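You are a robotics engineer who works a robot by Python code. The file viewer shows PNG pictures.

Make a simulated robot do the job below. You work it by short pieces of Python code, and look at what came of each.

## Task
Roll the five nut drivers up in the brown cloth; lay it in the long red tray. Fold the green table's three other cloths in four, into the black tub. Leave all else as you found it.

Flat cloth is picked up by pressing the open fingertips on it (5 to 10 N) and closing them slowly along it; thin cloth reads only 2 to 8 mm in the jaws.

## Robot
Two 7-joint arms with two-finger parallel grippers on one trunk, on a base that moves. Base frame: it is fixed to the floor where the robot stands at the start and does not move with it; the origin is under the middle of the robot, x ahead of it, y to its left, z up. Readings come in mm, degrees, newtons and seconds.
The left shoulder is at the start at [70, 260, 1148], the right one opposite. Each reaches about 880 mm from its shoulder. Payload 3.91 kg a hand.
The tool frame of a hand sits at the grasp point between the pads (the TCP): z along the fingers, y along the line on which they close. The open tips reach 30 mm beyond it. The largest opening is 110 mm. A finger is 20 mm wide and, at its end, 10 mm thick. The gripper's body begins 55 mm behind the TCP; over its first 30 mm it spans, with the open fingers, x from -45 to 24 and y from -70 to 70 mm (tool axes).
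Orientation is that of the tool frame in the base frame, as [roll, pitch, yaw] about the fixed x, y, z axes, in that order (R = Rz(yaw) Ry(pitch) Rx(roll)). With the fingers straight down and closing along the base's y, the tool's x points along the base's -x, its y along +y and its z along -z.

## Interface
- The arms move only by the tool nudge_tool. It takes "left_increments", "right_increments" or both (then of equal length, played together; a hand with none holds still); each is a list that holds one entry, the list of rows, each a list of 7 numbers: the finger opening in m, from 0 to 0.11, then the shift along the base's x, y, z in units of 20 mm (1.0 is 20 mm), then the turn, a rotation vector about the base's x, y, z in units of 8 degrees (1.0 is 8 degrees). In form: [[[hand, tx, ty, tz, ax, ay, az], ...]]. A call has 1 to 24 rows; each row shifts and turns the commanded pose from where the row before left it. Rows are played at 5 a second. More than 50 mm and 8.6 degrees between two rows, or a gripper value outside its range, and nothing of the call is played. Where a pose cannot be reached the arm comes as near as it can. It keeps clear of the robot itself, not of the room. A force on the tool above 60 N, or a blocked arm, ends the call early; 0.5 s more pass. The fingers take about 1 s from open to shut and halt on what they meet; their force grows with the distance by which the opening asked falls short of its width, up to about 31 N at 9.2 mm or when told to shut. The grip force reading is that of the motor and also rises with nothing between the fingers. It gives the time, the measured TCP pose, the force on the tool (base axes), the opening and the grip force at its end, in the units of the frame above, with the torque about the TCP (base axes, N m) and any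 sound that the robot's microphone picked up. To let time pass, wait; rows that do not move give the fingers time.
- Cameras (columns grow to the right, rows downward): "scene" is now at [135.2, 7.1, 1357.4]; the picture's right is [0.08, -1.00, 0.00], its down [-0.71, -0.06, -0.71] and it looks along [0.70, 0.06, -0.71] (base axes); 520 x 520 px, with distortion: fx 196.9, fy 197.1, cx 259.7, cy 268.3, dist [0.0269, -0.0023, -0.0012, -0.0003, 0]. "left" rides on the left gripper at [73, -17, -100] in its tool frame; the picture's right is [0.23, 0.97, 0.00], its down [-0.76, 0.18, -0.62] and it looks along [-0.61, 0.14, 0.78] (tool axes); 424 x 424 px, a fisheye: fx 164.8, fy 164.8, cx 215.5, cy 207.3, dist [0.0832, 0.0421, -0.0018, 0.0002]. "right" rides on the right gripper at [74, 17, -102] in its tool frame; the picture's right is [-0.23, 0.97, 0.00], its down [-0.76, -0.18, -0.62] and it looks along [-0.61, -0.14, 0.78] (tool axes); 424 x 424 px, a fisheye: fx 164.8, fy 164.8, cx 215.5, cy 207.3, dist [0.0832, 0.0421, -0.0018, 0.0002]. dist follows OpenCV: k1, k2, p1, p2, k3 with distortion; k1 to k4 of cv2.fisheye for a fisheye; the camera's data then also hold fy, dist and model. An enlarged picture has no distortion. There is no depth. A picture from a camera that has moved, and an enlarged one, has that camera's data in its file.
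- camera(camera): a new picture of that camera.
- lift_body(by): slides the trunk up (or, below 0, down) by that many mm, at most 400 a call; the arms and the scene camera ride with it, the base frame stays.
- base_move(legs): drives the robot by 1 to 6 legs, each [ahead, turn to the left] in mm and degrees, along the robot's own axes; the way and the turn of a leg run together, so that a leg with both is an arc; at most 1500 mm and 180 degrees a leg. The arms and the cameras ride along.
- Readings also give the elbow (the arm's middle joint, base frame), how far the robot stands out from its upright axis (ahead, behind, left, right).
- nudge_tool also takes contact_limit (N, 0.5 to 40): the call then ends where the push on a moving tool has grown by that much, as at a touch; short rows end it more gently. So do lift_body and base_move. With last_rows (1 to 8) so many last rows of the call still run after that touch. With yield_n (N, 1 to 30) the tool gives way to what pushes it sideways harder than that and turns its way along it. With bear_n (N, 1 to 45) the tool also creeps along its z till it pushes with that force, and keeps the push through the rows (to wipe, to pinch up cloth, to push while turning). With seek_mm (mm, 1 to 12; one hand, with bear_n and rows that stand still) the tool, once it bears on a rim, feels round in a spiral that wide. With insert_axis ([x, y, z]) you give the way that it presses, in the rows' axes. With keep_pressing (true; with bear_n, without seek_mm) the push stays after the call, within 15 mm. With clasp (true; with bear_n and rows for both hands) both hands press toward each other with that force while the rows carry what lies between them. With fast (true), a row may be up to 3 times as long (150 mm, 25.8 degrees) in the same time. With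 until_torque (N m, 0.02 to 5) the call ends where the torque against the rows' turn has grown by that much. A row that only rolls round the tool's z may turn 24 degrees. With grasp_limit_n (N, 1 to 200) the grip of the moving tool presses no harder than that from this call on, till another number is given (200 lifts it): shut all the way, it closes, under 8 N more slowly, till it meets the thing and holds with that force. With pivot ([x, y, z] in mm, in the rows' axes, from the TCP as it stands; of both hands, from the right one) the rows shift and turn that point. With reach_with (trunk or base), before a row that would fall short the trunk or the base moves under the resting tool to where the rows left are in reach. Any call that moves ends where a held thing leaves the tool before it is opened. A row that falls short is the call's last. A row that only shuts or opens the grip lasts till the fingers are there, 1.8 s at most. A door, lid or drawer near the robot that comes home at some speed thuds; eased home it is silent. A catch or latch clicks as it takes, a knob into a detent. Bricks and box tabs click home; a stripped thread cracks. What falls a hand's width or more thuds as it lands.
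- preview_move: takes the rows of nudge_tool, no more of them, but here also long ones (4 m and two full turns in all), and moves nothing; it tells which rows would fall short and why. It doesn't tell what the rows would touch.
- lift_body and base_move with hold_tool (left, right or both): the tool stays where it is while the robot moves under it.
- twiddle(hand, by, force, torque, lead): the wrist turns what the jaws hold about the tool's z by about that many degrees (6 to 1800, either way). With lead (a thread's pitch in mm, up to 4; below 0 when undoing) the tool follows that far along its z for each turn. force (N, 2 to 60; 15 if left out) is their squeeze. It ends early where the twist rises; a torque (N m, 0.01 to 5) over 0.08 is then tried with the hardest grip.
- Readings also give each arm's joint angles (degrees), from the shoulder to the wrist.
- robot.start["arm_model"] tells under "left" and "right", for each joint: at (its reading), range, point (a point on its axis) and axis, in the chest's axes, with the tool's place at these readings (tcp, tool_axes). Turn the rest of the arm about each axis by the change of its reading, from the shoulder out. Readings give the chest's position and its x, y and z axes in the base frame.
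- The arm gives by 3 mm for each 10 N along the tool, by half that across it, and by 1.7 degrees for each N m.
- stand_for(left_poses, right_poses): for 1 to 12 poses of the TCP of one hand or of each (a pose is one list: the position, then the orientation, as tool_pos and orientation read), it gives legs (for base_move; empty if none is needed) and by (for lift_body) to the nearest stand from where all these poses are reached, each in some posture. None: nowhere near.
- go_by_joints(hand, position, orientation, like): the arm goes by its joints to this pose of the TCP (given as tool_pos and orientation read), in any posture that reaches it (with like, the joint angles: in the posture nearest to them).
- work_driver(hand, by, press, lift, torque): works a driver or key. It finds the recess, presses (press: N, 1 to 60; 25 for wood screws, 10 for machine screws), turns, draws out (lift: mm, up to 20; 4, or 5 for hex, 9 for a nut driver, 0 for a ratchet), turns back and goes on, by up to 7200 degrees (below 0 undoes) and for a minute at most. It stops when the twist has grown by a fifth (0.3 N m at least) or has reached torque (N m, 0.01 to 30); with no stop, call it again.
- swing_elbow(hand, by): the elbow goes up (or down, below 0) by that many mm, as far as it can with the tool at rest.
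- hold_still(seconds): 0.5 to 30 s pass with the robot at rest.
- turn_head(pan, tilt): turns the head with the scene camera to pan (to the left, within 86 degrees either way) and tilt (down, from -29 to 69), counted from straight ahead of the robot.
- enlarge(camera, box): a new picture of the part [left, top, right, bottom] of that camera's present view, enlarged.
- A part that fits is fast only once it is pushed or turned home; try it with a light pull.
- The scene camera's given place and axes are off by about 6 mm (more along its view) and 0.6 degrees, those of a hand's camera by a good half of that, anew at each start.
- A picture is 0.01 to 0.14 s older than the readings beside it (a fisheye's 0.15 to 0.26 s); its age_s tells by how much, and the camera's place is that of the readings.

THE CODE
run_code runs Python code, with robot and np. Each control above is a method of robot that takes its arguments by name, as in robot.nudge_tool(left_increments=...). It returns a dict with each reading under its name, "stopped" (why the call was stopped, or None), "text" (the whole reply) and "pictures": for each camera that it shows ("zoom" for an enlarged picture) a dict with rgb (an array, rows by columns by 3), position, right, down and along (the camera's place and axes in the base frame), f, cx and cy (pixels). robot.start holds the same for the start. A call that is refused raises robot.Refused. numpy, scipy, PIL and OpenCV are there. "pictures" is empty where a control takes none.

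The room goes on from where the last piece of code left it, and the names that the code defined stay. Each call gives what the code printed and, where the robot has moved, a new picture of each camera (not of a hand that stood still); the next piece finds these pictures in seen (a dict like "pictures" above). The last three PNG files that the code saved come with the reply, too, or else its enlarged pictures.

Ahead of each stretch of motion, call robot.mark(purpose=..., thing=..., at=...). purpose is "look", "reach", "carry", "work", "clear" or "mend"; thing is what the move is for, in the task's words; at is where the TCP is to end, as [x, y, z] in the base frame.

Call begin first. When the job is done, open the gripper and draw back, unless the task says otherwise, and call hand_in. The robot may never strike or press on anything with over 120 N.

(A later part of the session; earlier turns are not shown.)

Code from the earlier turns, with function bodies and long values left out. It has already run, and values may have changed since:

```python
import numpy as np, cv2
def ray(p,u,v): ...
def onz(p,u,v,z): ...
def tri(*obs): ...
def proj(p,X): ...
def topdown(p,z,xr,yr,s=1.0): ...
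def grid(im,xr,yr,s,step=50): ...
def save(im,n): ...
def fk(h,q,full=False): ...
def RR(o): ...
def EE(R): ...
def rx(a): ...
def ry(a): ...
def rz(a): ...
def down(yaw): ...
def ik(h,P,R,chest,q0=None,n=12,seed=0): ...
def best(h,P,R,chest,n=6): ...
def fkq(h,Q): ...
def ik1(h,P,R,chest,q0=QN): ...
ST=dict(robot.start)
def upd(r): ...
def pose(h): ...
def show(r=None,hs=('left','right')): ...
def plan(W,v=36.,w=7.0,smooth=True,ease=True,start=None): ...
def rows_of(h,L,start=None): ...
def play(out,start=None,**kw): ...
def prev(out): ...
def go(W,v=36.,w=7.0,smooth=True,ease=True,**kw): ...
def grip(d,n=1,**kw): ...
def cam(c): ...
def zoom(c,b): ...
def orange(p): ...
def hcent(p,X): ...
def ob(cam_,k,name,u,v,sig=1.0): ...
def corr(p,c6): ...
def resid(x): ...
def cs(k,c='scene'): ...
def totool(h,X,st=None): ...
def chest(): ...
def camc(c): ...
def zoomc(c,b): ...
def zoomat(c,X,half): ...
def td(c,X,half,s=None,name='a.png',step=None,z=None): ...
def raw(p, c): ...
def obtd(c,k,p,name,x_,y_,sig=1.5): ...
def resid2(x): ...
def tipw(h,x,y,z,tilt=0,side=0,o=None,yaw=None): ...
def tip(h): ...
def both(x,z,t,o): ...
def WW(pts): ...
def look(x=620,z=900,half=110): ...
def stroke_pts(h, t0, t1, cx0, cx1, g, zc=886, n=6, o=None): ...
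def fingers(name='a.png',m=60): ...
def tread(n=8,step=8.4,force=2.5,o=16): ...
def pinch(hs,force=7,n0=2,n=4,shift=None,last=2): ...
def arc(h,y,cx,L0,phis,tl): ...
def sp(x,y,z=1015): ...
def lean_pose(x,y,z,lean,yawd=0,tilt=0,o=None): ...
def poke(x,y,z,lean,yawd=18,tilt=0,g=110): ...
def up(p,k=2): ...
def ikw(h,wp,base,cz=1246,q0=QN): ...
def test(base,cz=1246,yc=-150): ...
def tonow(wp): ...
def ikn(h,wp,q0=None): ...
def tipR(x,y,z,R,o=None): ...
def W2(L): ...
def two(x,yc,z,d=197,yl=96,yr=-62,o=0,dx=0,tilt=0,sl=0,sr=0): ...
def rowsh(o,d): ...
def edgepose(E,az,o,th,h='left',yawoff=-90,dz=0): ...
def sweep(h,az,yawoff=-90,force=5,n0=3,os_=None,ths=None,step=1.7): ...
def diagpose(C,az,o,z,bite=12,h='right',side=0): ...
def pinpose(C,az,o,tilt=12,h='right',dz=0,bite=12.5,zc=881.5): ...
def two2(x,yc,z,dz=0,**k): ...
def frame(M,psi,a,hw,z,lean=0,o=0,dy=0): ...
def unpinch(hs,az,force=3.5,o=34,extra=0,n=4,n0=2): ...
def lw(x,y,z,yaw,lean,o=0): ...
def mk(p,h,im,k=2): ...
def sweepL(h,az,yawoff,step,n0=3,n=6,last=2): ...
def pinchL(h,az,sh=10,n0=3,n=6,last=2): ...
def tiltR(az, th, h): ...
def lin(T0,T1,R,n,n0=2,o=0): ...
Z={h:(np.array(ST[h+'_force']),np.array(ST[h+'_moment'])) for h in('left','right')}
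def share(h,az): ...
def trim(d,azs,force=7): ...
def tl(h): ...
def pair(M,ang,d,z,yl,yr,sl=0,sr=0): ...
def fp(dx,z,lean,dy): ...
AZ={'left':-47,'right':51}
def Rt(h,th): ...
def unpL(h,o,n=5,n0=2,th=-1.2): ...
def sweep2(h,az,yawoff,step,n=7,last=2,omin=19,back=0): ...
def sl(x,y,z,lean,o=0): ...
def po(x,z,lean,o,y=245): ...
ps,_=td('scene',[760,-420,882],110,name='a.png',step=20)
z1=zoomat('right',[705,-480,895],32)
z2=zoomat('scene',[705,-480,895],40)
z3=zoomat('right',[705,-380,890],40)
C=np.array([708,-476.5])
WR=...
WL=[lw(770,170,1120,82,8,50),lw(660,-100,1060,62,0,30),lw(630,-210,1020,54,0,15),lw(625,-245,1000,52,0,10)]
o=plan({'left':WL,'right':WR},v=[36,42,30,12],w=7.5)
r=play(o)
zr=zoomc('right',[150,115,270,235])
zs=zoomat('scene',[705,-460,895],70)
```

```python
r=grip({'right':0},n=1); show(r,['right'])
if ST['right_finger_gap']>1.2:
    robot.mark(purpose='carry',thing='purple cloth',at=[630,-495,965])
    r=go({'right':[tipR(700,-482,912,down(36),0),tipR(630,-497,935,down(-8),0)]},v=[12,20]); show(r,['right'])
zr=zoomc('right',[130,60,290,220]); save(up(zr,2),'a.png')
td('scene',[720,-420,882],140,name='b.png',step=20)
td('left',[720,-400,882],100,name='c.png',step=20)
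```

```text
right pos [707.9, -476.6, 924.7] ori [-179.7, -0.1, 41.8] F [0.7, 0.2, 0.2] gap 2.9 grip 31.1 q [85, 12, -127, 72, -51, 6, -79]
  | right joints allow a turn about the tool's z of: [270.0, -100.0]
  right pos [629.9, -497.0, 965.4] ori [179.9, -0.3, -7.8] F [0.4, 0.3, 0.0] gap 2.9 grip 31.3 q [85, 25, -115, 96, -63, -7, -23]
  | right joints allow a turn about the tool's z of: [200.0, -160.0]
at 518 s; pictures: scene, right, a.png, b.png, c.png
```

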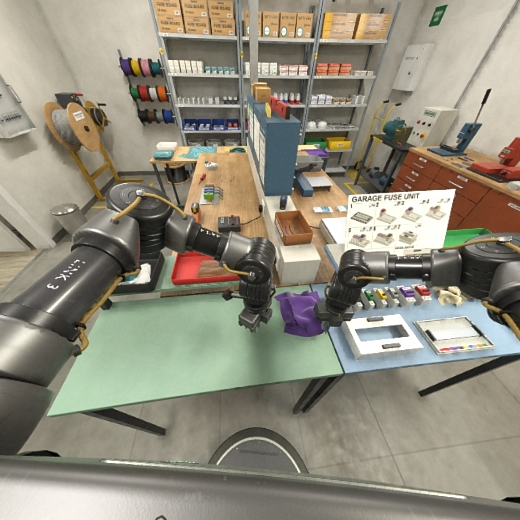

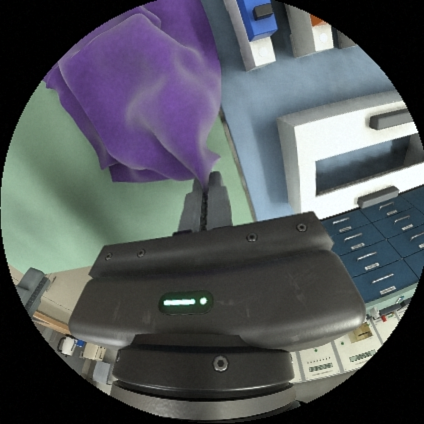

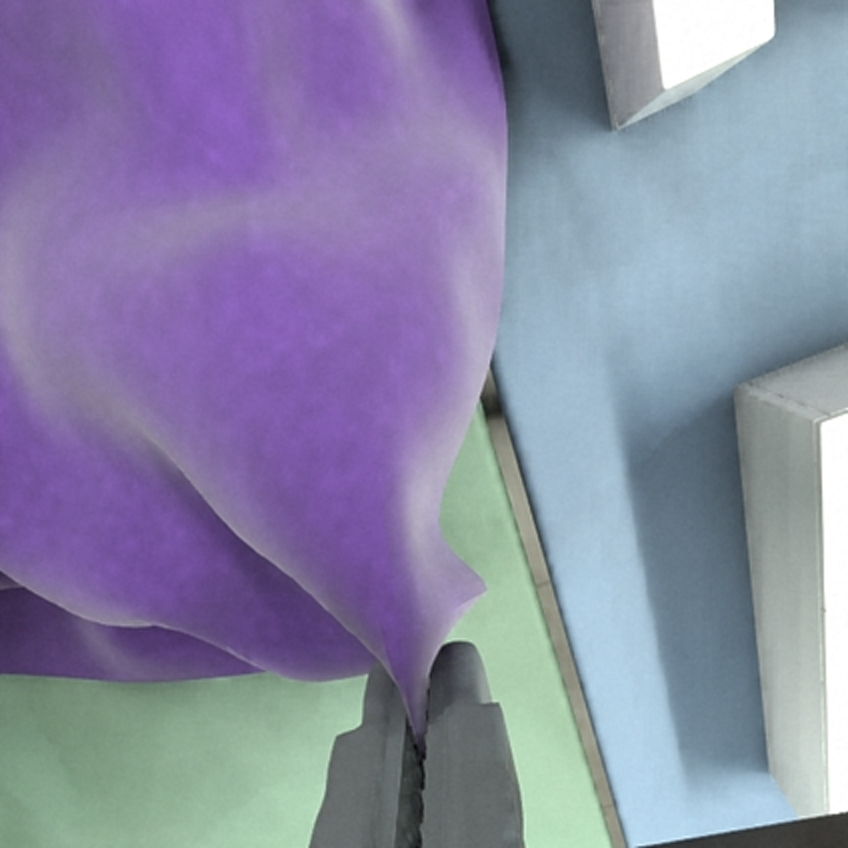

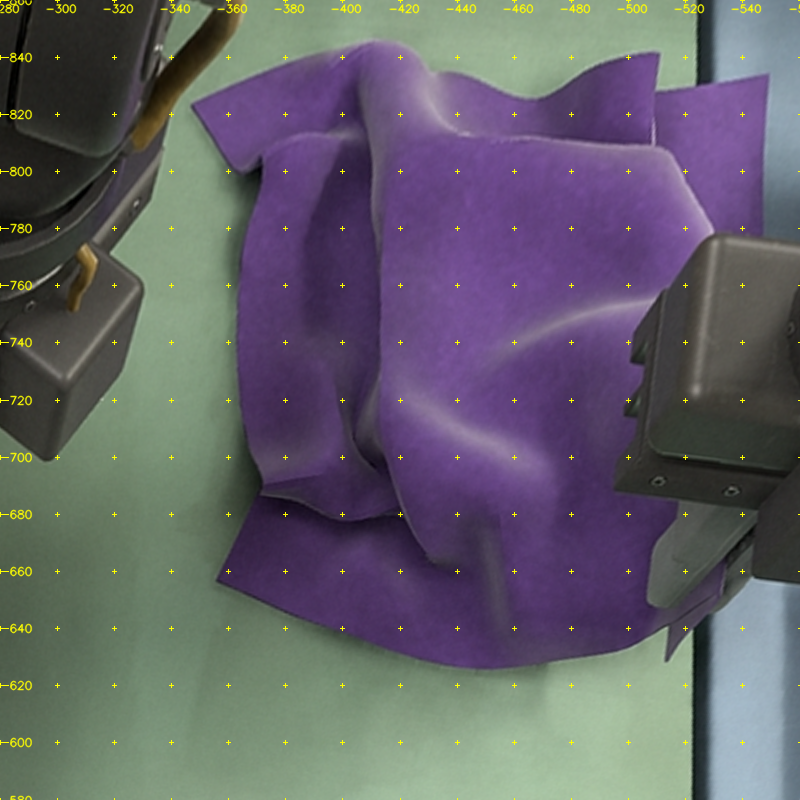

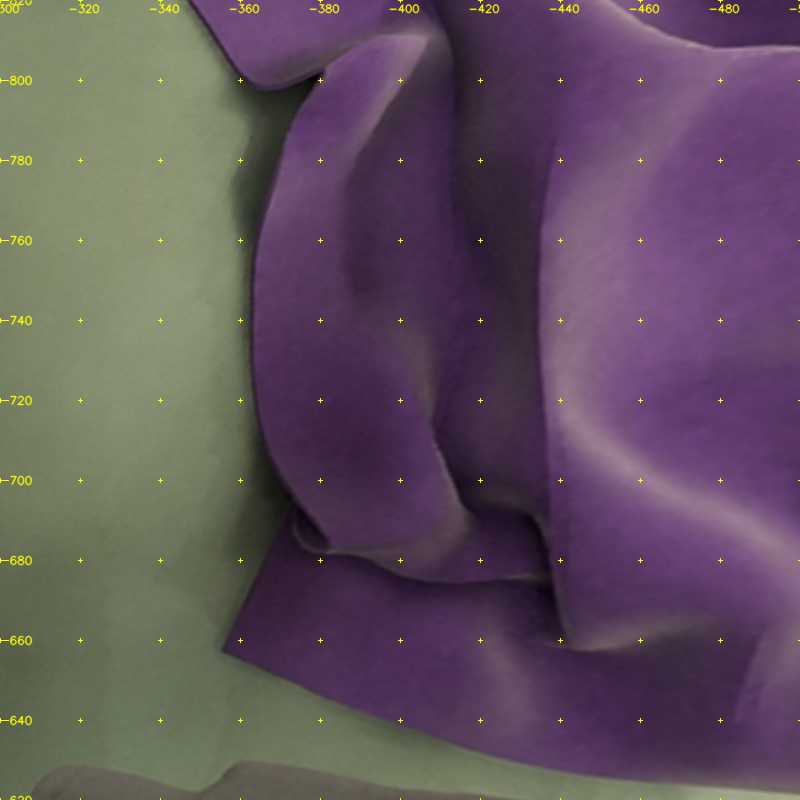

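```python
z1=zoomat('right',[640,-600,905],70); z2=zoomat('scene',[640,-640,905],120)
save(np.hstack([up(z1,2),cv2.resize(z2['rgb'],(848,848),interpolation=cv2.INTER_CUBIC)]),'a.png')
CL=(657.5,-356); azl=-84; AZ['left']=azl
Rr=rx(24)@down(-20)
WR=[tipR(628,-503,937,rx(16)@down(-16),0),tipR(627,-505,938,Rr,0),tipR(627,-505,938,Rr,0)]
WL=[diagpose(CL,azl,46,945,bite=13,h='left'),diagpose(CL,azl,46,905,bite=13,h='left'),diagpose(CL,azl,46,883.5,bite=13,h='left')]
WL[0]=(WL[0][0]+[-5,30,0],WL[0][1],46)
o=plan({'left':WL,'right':WR},v=[32,24,10]); print(len(o['left']),prev(o))
```

```text
12 left hand would fall short: row 12 (row 12: the arm would meet the robot's body; short by 4.0 mm and 0.0 degrees; the last pose is in reach with the trunk moved by -50.0 mm; with reach_with the robot looks for a place from which the rows are in reach)
at 518 s; pictures: scene, a.png
```

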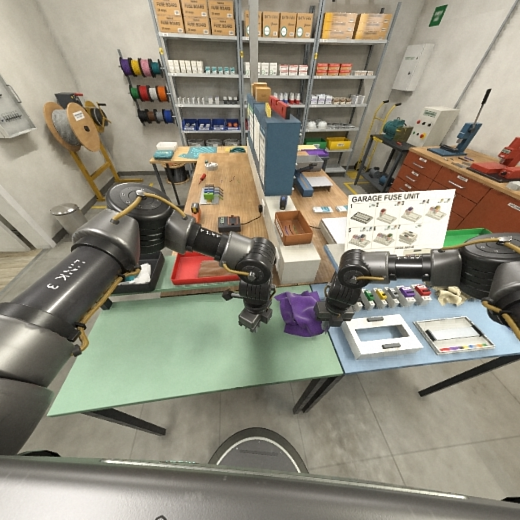

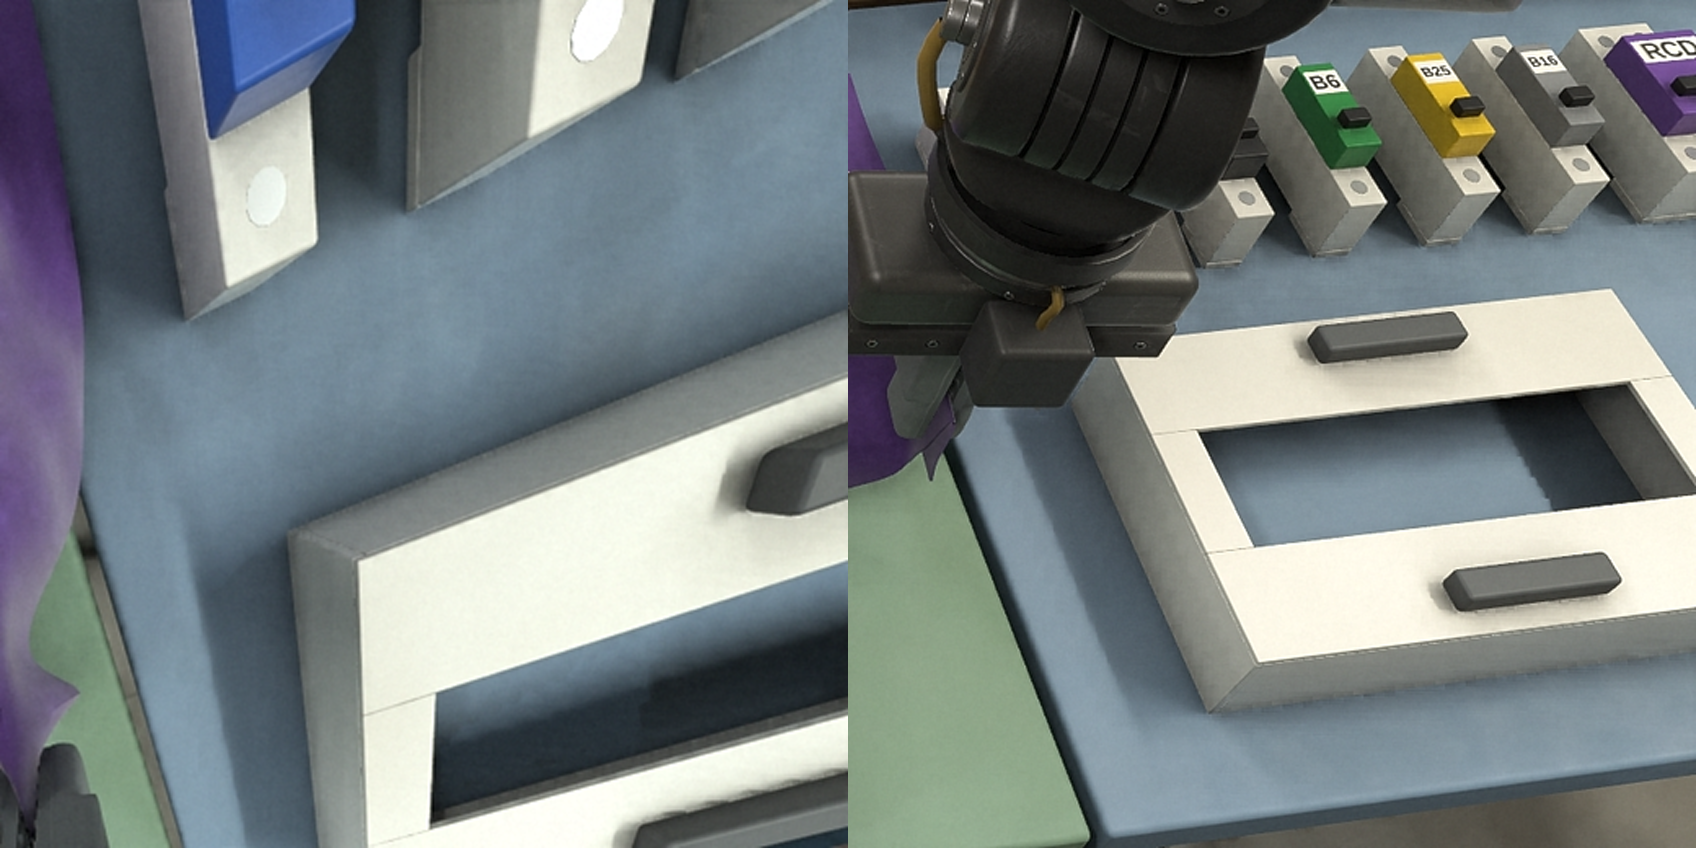

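```python
print(ikn('left',WL[-1]))
print('box top',tri((z1,1154/2-424+0*1,0)) if False else onz(z2,(1211-848)*520/848,712*520/848,881))
P0=onz(z2,(1211-848)*520/848,712*520/848,881); o_,d_=ray(z2,(1256-848)*520/848,663*520/848); t=(P0[:2]-o_[:2])@d_[:2]/(d_[:2]@d_[:2]); print(o_+t*d_)
far=[tipR(600,-620,1050,down(-20),0)]*3
print('A',prev(plan({'left':WL,'right':far},v=[32,24,10])))
for lean,yw,y in[(30,-20,-507),(34,-10,-507),(24,-50,-507)]:
    Rr=rx(lean)@down(yw); WR=[tipR(627,y,938,Rr,0)]*3
    print(lean,yw,prev(plan({'left':WL,'right':WR},v=[32,24,10])))
```

```text
(np.float64(0.013416507152382576), np.float64(0.8040289504766598), array([ 59.6, -22.2, -63.4,  26.5, -76. , -45. , -36.8]))
box top [ 528.4 -584.4  881. ]
[ 528.7 -584.3  926.5]
A left hand would fall short: row 12 (row 12: the arm would meet the robot's body; short by 4.0 mm and 0.0 degrees; the last pose is in reach with the trunk moved by -50.0 mm; with reach_with the robot looks for a place from which the rows are in reach)
30 -20 left hand would fall short: row 12 (row 12: the arm would meet the robot's body; short by 4.0 mm and 0.0 degrees; the last pose is in reach with the trunk moved by -50.0 mm; with reach_with the robot looks for a place from which the rows are in reach)
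34 -10 left hand would fall short: row 12 (row 12: the arm would meet the robot's body; short by 4.0 mm and 0.0 degrees; the last pose is in reach with the trunk moved by -50.0 mm; with reach_with the robot looks for a place from which the rows are in reach)
24 -50 left hand would fall short: row 12, 13 (row 12: the arm would meet the robot's body; short by 5.0 mm and 0.0 degrees; the last pose is in reach with the trunk moved by -50.0 mm; with reach_with the robot looks for a place from which the rows are in reach)
at 518 s; pictures: scene
```

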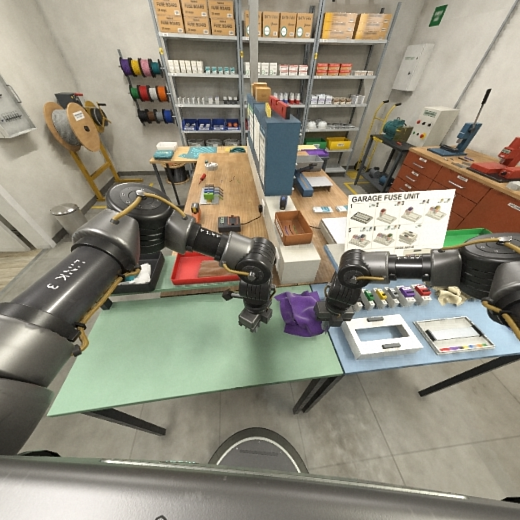

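```python
azl=-70; AZ['left']=azl
pp=lambda dz: pinpose(CL,azl,0,tilt=12,h='left',dz=dz,bite=15,zc=881.0)
WL=[pp(50),pp(16),pp(1.5)]; WL[0]=(WL[0][0]+[-6,20,0],WL[0][1],0)
WR=[tipR(626,-500,932,rx(6)@down(-12),0),tipR(622,-503,928,rx(10)@down(-15),0),tipR(622,-503,928,rx(10)@down(-15),0)]
o=plan({'left':WL,'right':WR},v=[32,24,10]); print(len(o['left']),prev(o),ikn('left',WL[-1]))
```

```text
9 every row is in reach (np.float64(0.00046857872741071476), np.float64(17.221331250404056), array([  69.2,   -5.8, -100.6,   66.6,  -61.7,  -18.1,    9.9]))
at 518 s; pictures: scene
```

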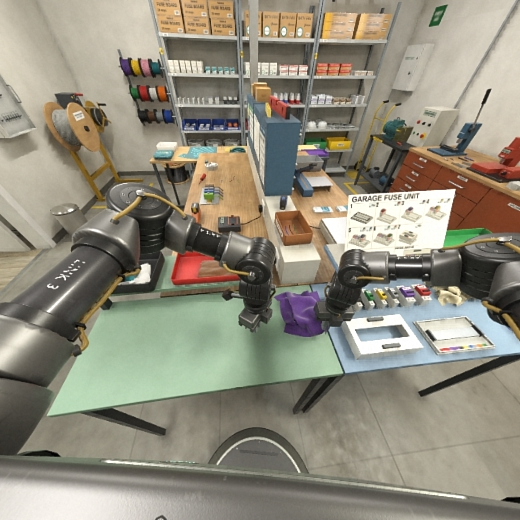

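```python
o=plan({'left':WL},v=[32,24,10]); t=prev(o); print(t)
if t.startswith('every'):
    robot.mark(purpose='reach',thing='purple cloth',at=[float(a) for a in WL[-1][0]])
    r=play(o); show(r,['left','right']); print(tip('left'))
    zl=zoomc('left',[165,125,275,235]); save(mk(zl,'left',up(zl,2)),'a.png')
```

```text
every row is in reach
  left pos [660.8, -363.6, 913.5] ori [168.1, 0.0, 20.0] F [-0.8, -0.1, 0.7] gap 0.0 grip 24.0 q [78, -9, -119, 70, -49, -6, 22]
  right pos [630.2, -497.0, 965.5] ori [179.8, -0.3, -7.7] F [0.5, 0.2, 0.0] gap 2.9 grip 31.0 q [85, 25, -115, 96, -63, -7, -23]
  | left joints allow a turn about the tool's z of: [210.0, -210.0]
[ 662.9 -369.4  884.1]
at 520 s; pictures: scene, left, a.png
```

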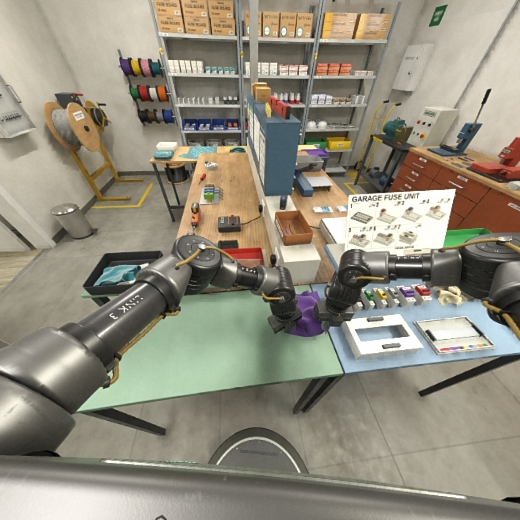

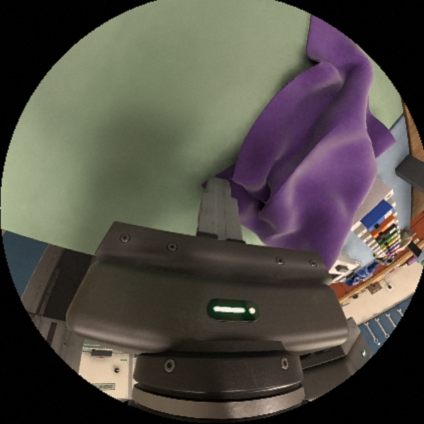

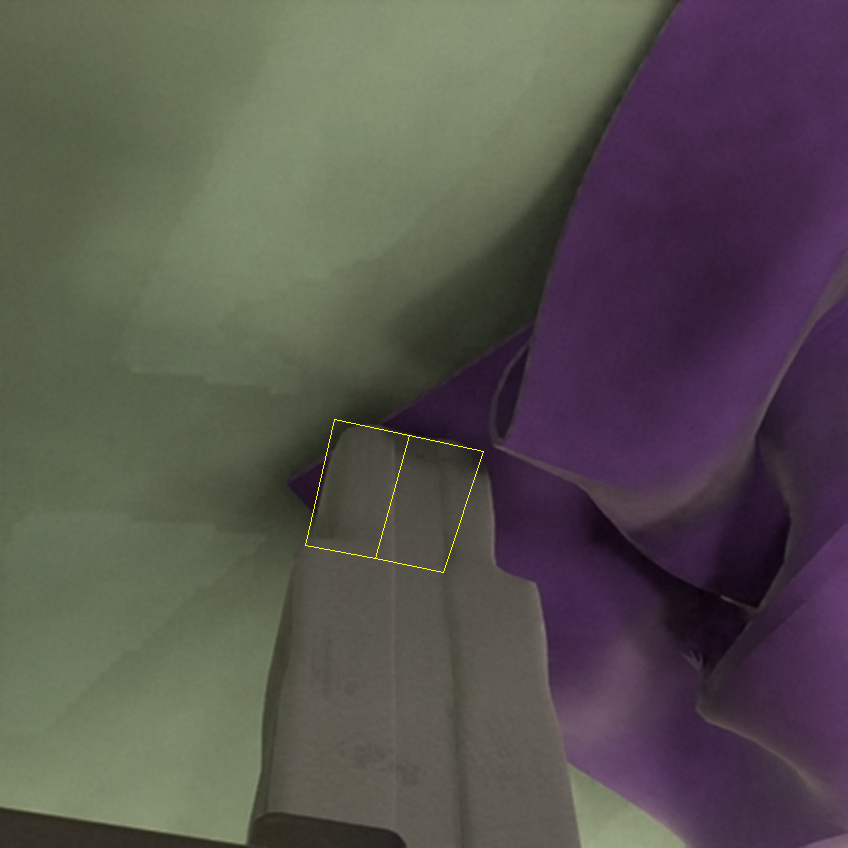

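```python
T0=tip('left'); Tr=tip('right')
def pinR(az): return rz(az)@ry(-12)@down(90)
n=11; s=np.r_[0,0,(1-np.cos(np.pi*(np.arange(n)+1)/n))/2]
LL=[];LR=[]
for i,a in enumerate(s):
    P=T0[:2]+(np.array([572,-232])-T0[:2])*a
    LL.append(tipR(P[0],P[1],882.5 if i==0 else 881.0,pinR(-70+18*a),0))
    Q=Tr+(np.array([562,-395,903])-Tr)*a
    LR.append(tipR(*Q,rx(8*a)@down(-8-4*a),0))
o={'left':LL,'right':LR}; print(prev(o))
robot.mark(purpose='carry',thing='purple cloth',at=[568,-227,911])
r=play(o); show(r,['left','right']); print(tip('left'),tip('right'))
td('scene',[660,-340,882],170,name='b.png',step=20)
td('left',[600,-280,882],80,name='c.png',step=10)
```

```text
every row is in reach
  left pos [568.5, -230.0, 912.9] ori [167.6, -0.1, 38.0] F [0.0, -4.6, 8.1] gap 0.0 grip 24.0 q [76, 6, -119, 108, -56, -33, 56]
  right pos [561.3, -398.3, 931.9] ori [-171.8, 1.9, -11.7] F [0.4, 3.1, -0.4] gap 2.9 grip 30.9 q [77, 22, -113, 107, -58, -16, -8]
  | left joints allow a turn about the tool's z of: [240.0, -120.0]
  | right joints allow a turn about the tool's z of: [180.0, -170.0]
[ 572.5 -235.   883.6] [ 561.2 -393.9  902.2]
at 523 s; pictures: scene, right, left, b.png, c.png
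```

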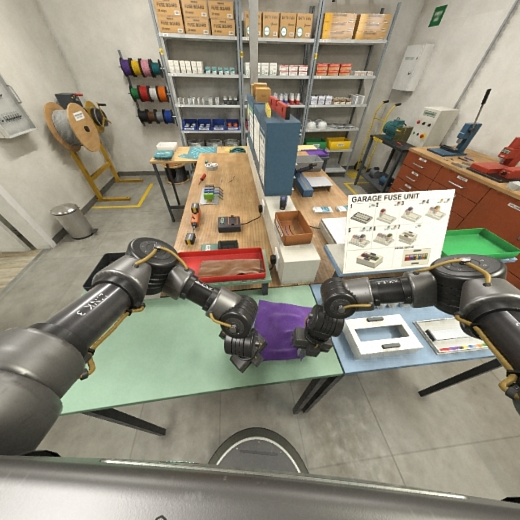

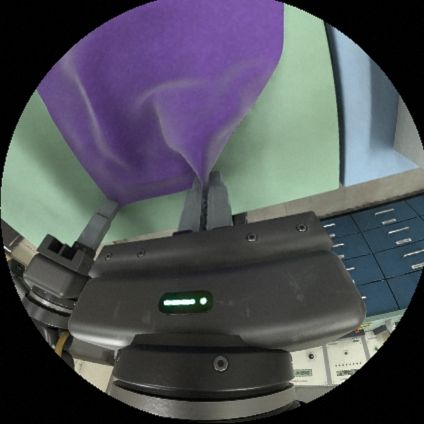

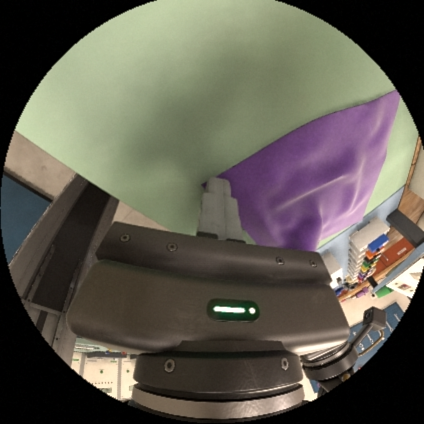

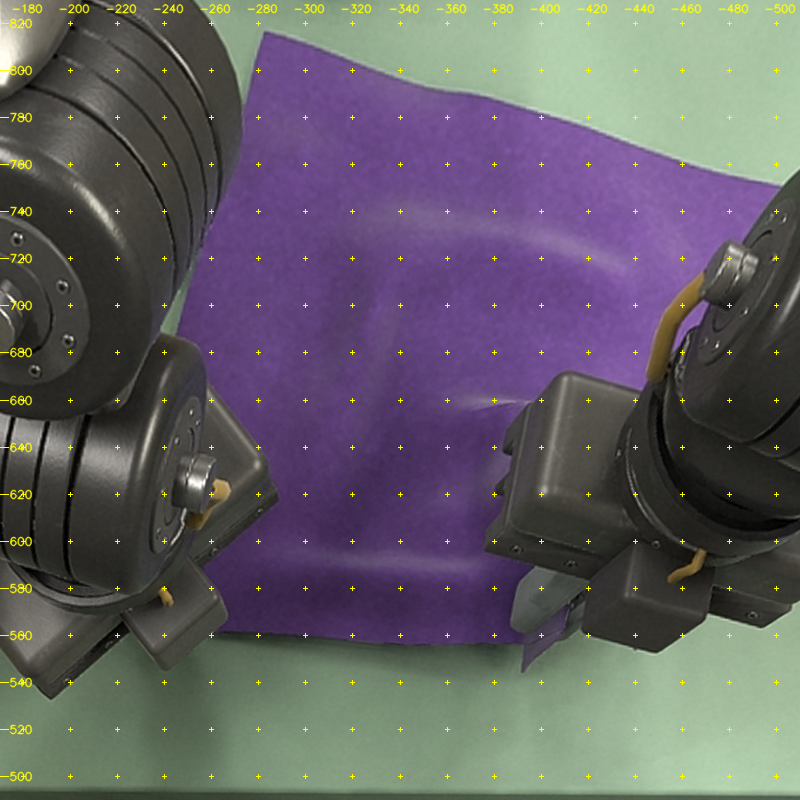

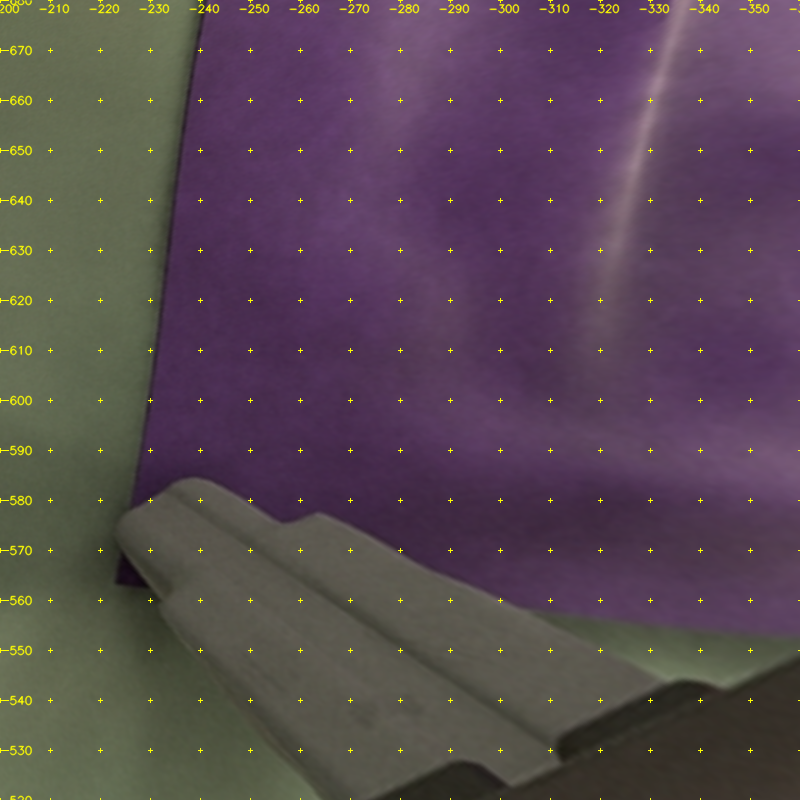

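```python
CL=(563.5,-224); azl=-52; AZ['left']=azl
Tr=tip('right'); Rr=pose('right')[1]; T0=tip('left')
WL=[tipR(*(T0+[0,0,0.5]),pose('left')[1],0),pinpose(CL,azl,16,tilt=9,h='left',dz=3,bite=14),diagpose(CL,azl,45,885,bite=13,h='left'),diagpose(CL,azl,45,883,bite=13,h='left')]
WR=[tipR(*(Tr+[0,8,0]),rx(10)@down(-12),0),tipR(*(Tr+[0,10,0]),rx(16)@down(-14),0),tipR(*(Tr+[0,12,0]),rx(22)@down(-16),0),tipR(*(Tr+[0,12,0]),rx(22)@down(-16),0)]
o=plan({'left':WL,'right':WR},v=[6,6,8,3],w=5,smooth=False); t=prev(o); print(len(o['left']),t)
if t.startswith('every'):
    robot.mark(purpose='reach',thing='purple cloth',at=[float(a) for a in WL[-1][0]])
    r=play(o); show(r,['left','right']); print(tip('left'))
    Z['left']=(np.array(ST['left_force']),np.array(ST['left_moment']))
    r=grip({'left':45},n=3,bear_n=9,keep_pressing=True); show(r,['left'])
    print(share('left',azl),tl('left'),tip('left'))
    zl=zoomc('left',[165,125,275,235]); save(mk(zl,'left',up(zl,2)),'a.png')
```

```text
7 every row is in reach
  left pos [585.1, -249.9, 911.7] ori [-179.7, 0.2, 38.1] F [-0.6, -0.6, 5.1] gap 45.1 grip 0.0 q [77, 0, -117, 93, -63, -13, 53]
  right pos [561.7, -394.2, 930.7] ori [-159.4, 5.8, -15.4] F [0.4, 0.2, 0.2] gap 2.9 grip 31.3 q [72, 30, -109, 106, -47, -11, -16]
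  | left joints allow a turn about the tool's z of: [240.0, -120.0]
  | right joints allow a turn about the tool's z of: [190.0, -160.0]
[ 584.9 -249.8  881.7]
  left pos [585.0, -249.9, 911.7] ori [-179.7, 0.1, 38.1] F [-0.9, 0.0, 8.9] gap 44.9 grip 0.0 q [77, 0, -117, 93, -63, -13, 53]
  | left joints allow a turn about the tool's z of: [240.0, -120.0]
(11.0, array([-0.3,  0.6,  3.8])) -0.3 [ 584.9 -249.8  881.7]
at 526 s; pictures: scene, right, left, a.png
```

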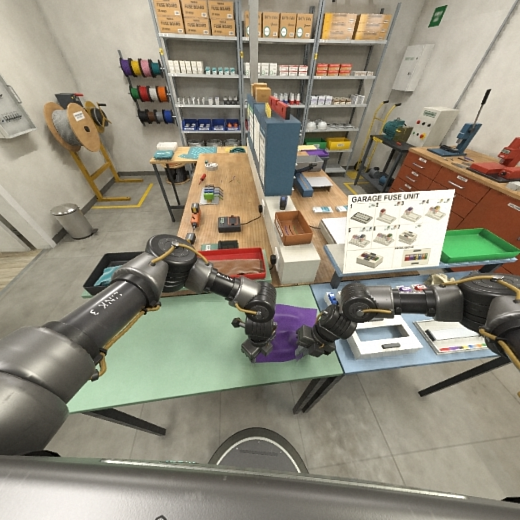

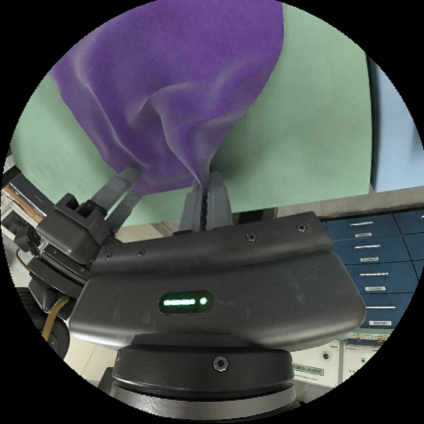

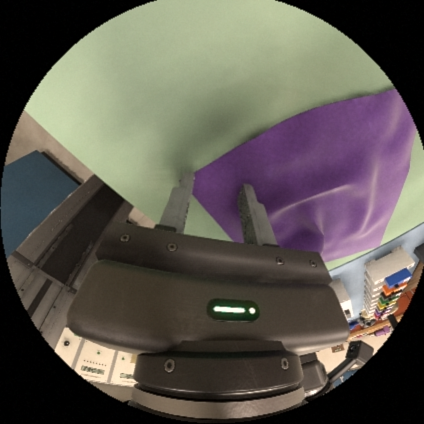

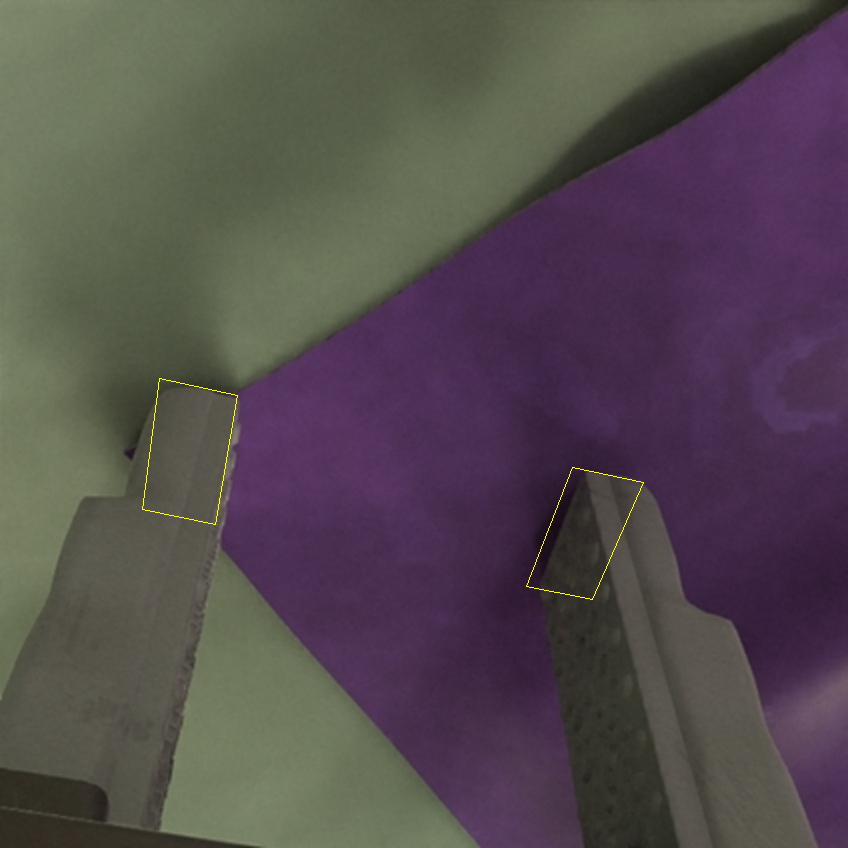

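```python
print(ST['left_force'],ST['left_moment'],Z['left'])
Z['left']=(np.array([-0.65,0.1,0.7]),np.array([-0.05,-0.10,0.0])); print(share('left',azl))
```

```text
[-0.9, 0.0, 8.9] [-0.08, -0.15, 0.01] (array([-0.6, -0.6,  5.1]), array([-0.1, -0.1,  0. ]))
(6.9, array([-0.2, -0.1,  8.2]))
at 526 s; pictures: none, as the robot has not moved
```

```python
r=play({'left':pinchL('left',azl,12,n0=0,n=6)},bear_n=9); show(r,['left','right']); print(tip('left'),tip('right'))
fingers('a.png',60)
td('scene',[670,-380,882],170,name='b.png',step=20)
td('right',[670,-420,882],130,name='c.png',step=20)
```

```text
left pos [591.7, -258.7, 911.8] ori [-179.6, 0.1, 38.1] F [-2.3, 1.2, 8.9] gap 2.2 grip 20.0 q [77, -1, -117, 90, -63, -12, 51]
  right pos [561.2, -394.3, 930.8] ori [-159.4, 5.8, -15.3] F [0.2, 0.3, 0.0] gap 2.9 grip 31.1 q [72, 30, -109, 106, -47, -11, -16]
  | left joints allow a turn about the tool's z of: [240.0, -130.0]
[ 591.5 -258.6  881.8] [ 561.2 -383.4  902.9]
at 527 s; pictures: scene, left, a.png, b.png, c.png
```

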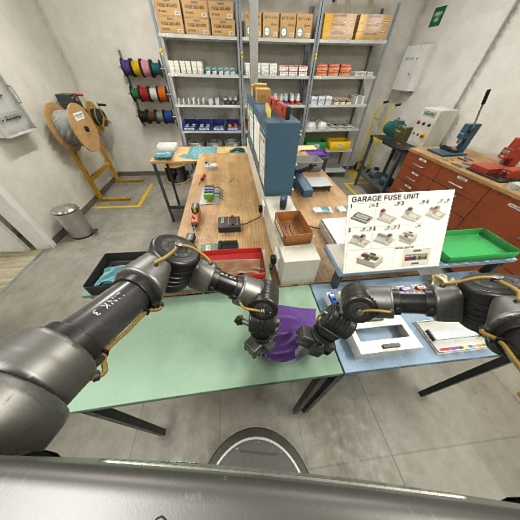

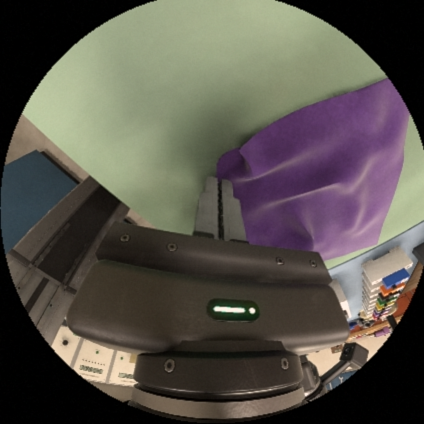

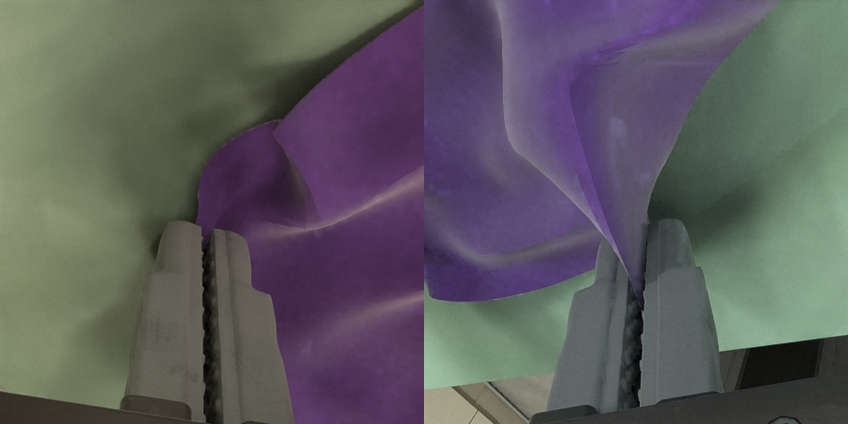

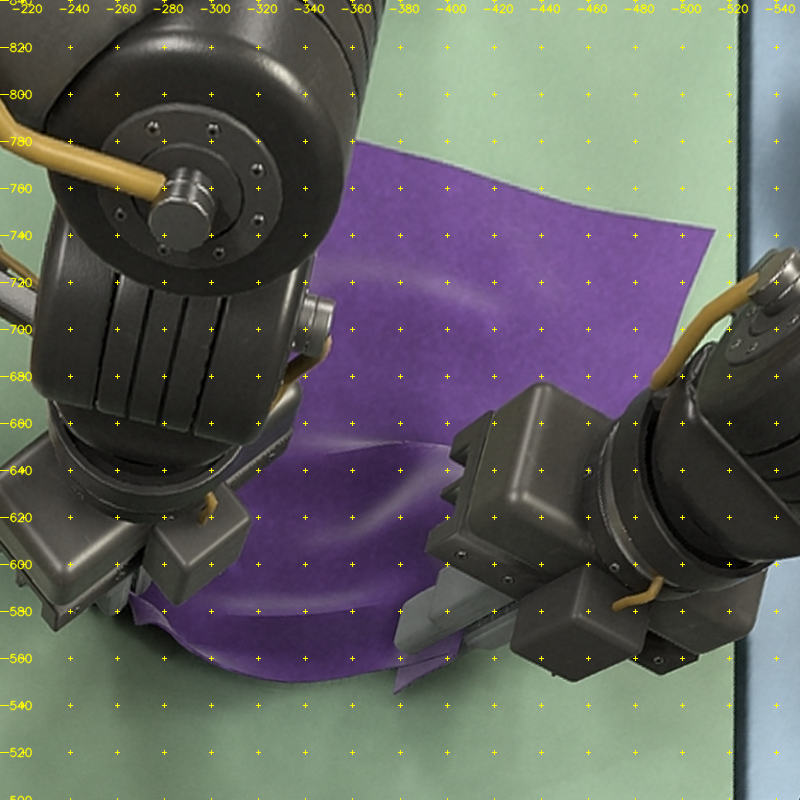

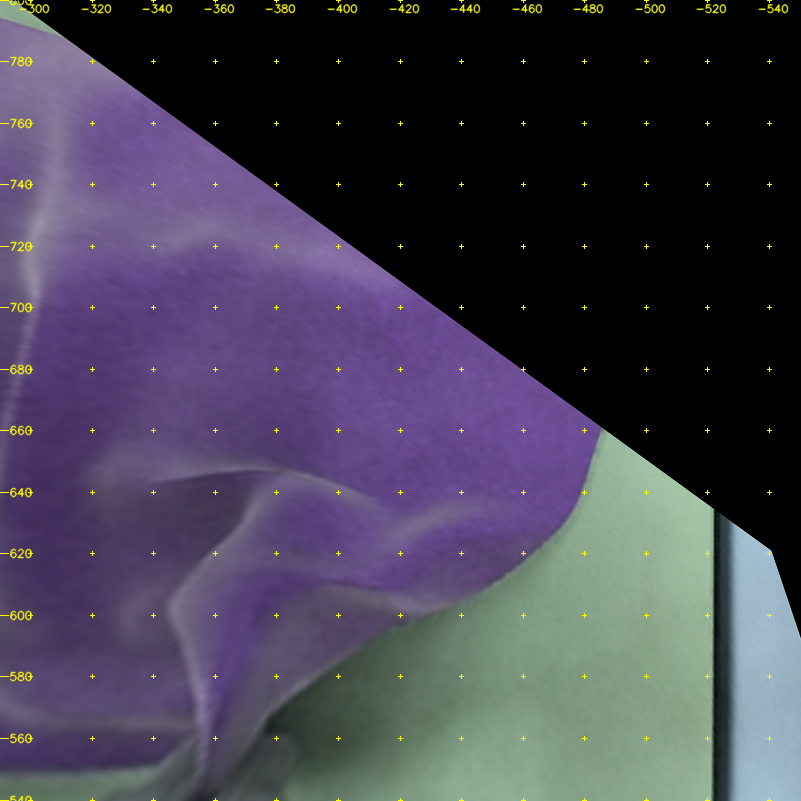

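```python
Tl=tip('left'); Tr=tip('right'); Rl=pose('left')[1]; Rr=pose('right')[1]
WL=[tipR(Tl[0]+28,Tl[1]+40,886,Rl,0),tipR(Tl[0]+28,Tl[1]+40,886,Rl,0),tipR(Tl[0]+28,Tl[1]+40,886,Rl,0),tipR(Tl[0]+28,Tl[1]+40,886,Rl,0)]
WR=[tipR(Tr[0]+30,Tr[1]+36,903,rx(20)@down(-16),0),tipR(Tr[0]+28,Tr[1]+26,908,rx(18)@down(-18),22),tipR(Tr[0]+24,Tr[1]+10,935,rx(12)@down(-28),44),tipR(570,-395,950,down(-50),45)]
o=plan({'left':WL,'right':WR},v=[14,5,14,18],w=7,smooth=False); t=prev(o); print(len(o['left']),t)
if t.startswith('every'):
    robot.mark(purpose='mend',thing='purple cloth',at=[570,-395,980])
    r=play(o); show(r,['left','right']); print(tip('left'),tip('right'))
    td('right',[580,-390,882],80,name='a.png',step=10)
    td('scene',[670,-340,882],170,name='b.png',step=20)
```

```text
13 every row is in reach
  left pos [620.3, -218.8, 912.5] ori [-179.6, 0.1, 38.2] F [-0.5, 0.1, 0.6] gap 2.2 grip 20.2 q [78, 5, -118, 93, -61, -12, 47]
  right pos [570.4, -394.5, 980.0] ori [-179.9, 0.1, -50.0] F [0.5, 0.1, 0.4] gap 44.4 grip 0.0 q [83, 16, -111, 110, -70, -13, 41]
  | left joints allow a turn about the tool's z of: [230.0, -130.0]
  | right joints allow a turn about the tool's z of: [130.0, -220.0]
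[ 620.1 -218.7  882.5] [ 570.4 -394.4  950. ]
at 531 s; pictures: scene, right, left, a.png, b.png
```

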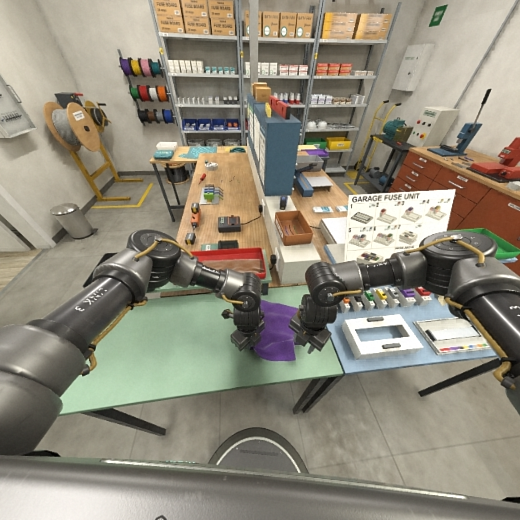

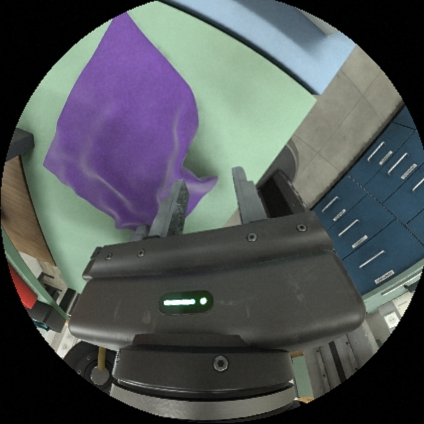

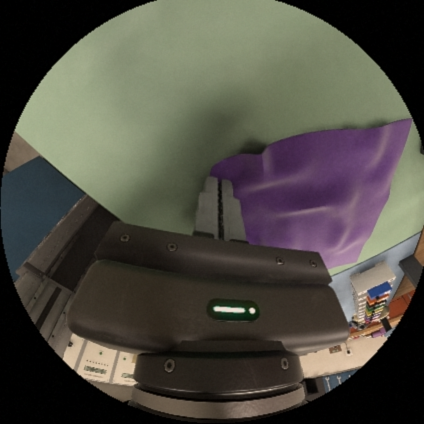

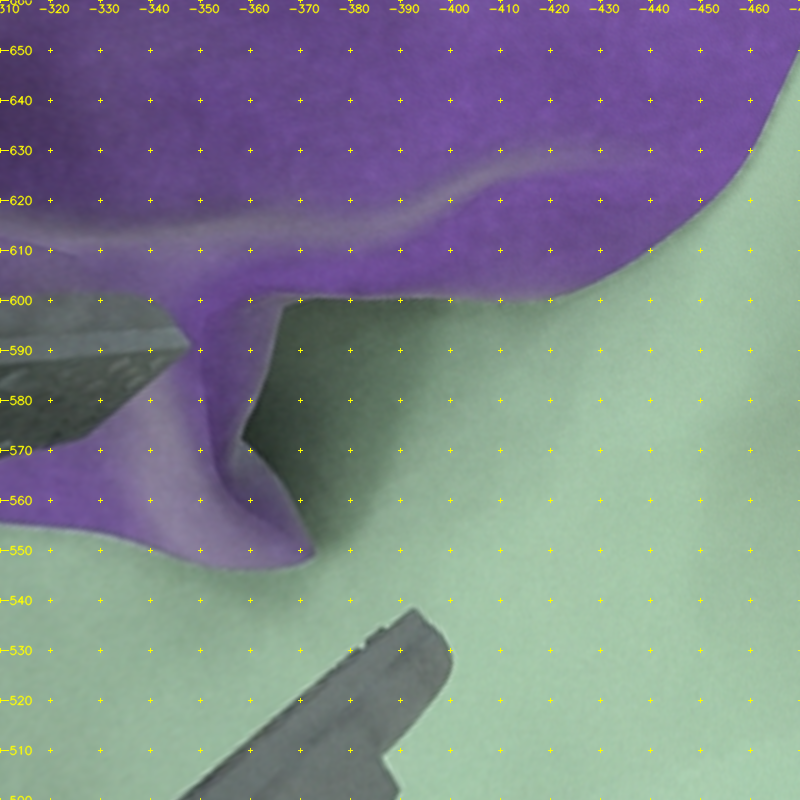

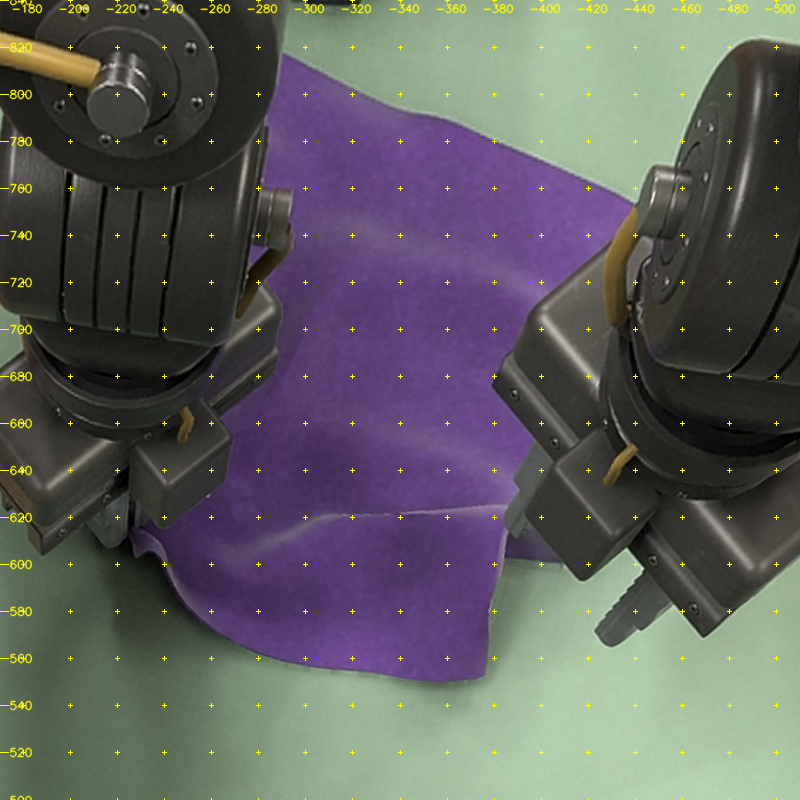

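```python
z1=zoomat('right',[580,-370,890],50); z2=zoomat('scene',[580,-360,890],60)
save(up(z1,2),'a.png'); save(up(z2,2),'b.png')
z3=zoomat('left',[590,-350,890],60); save(up(z3,2),'c.png')
```

```text
at 531 s; pictures: a.png, b.png, c.png
```

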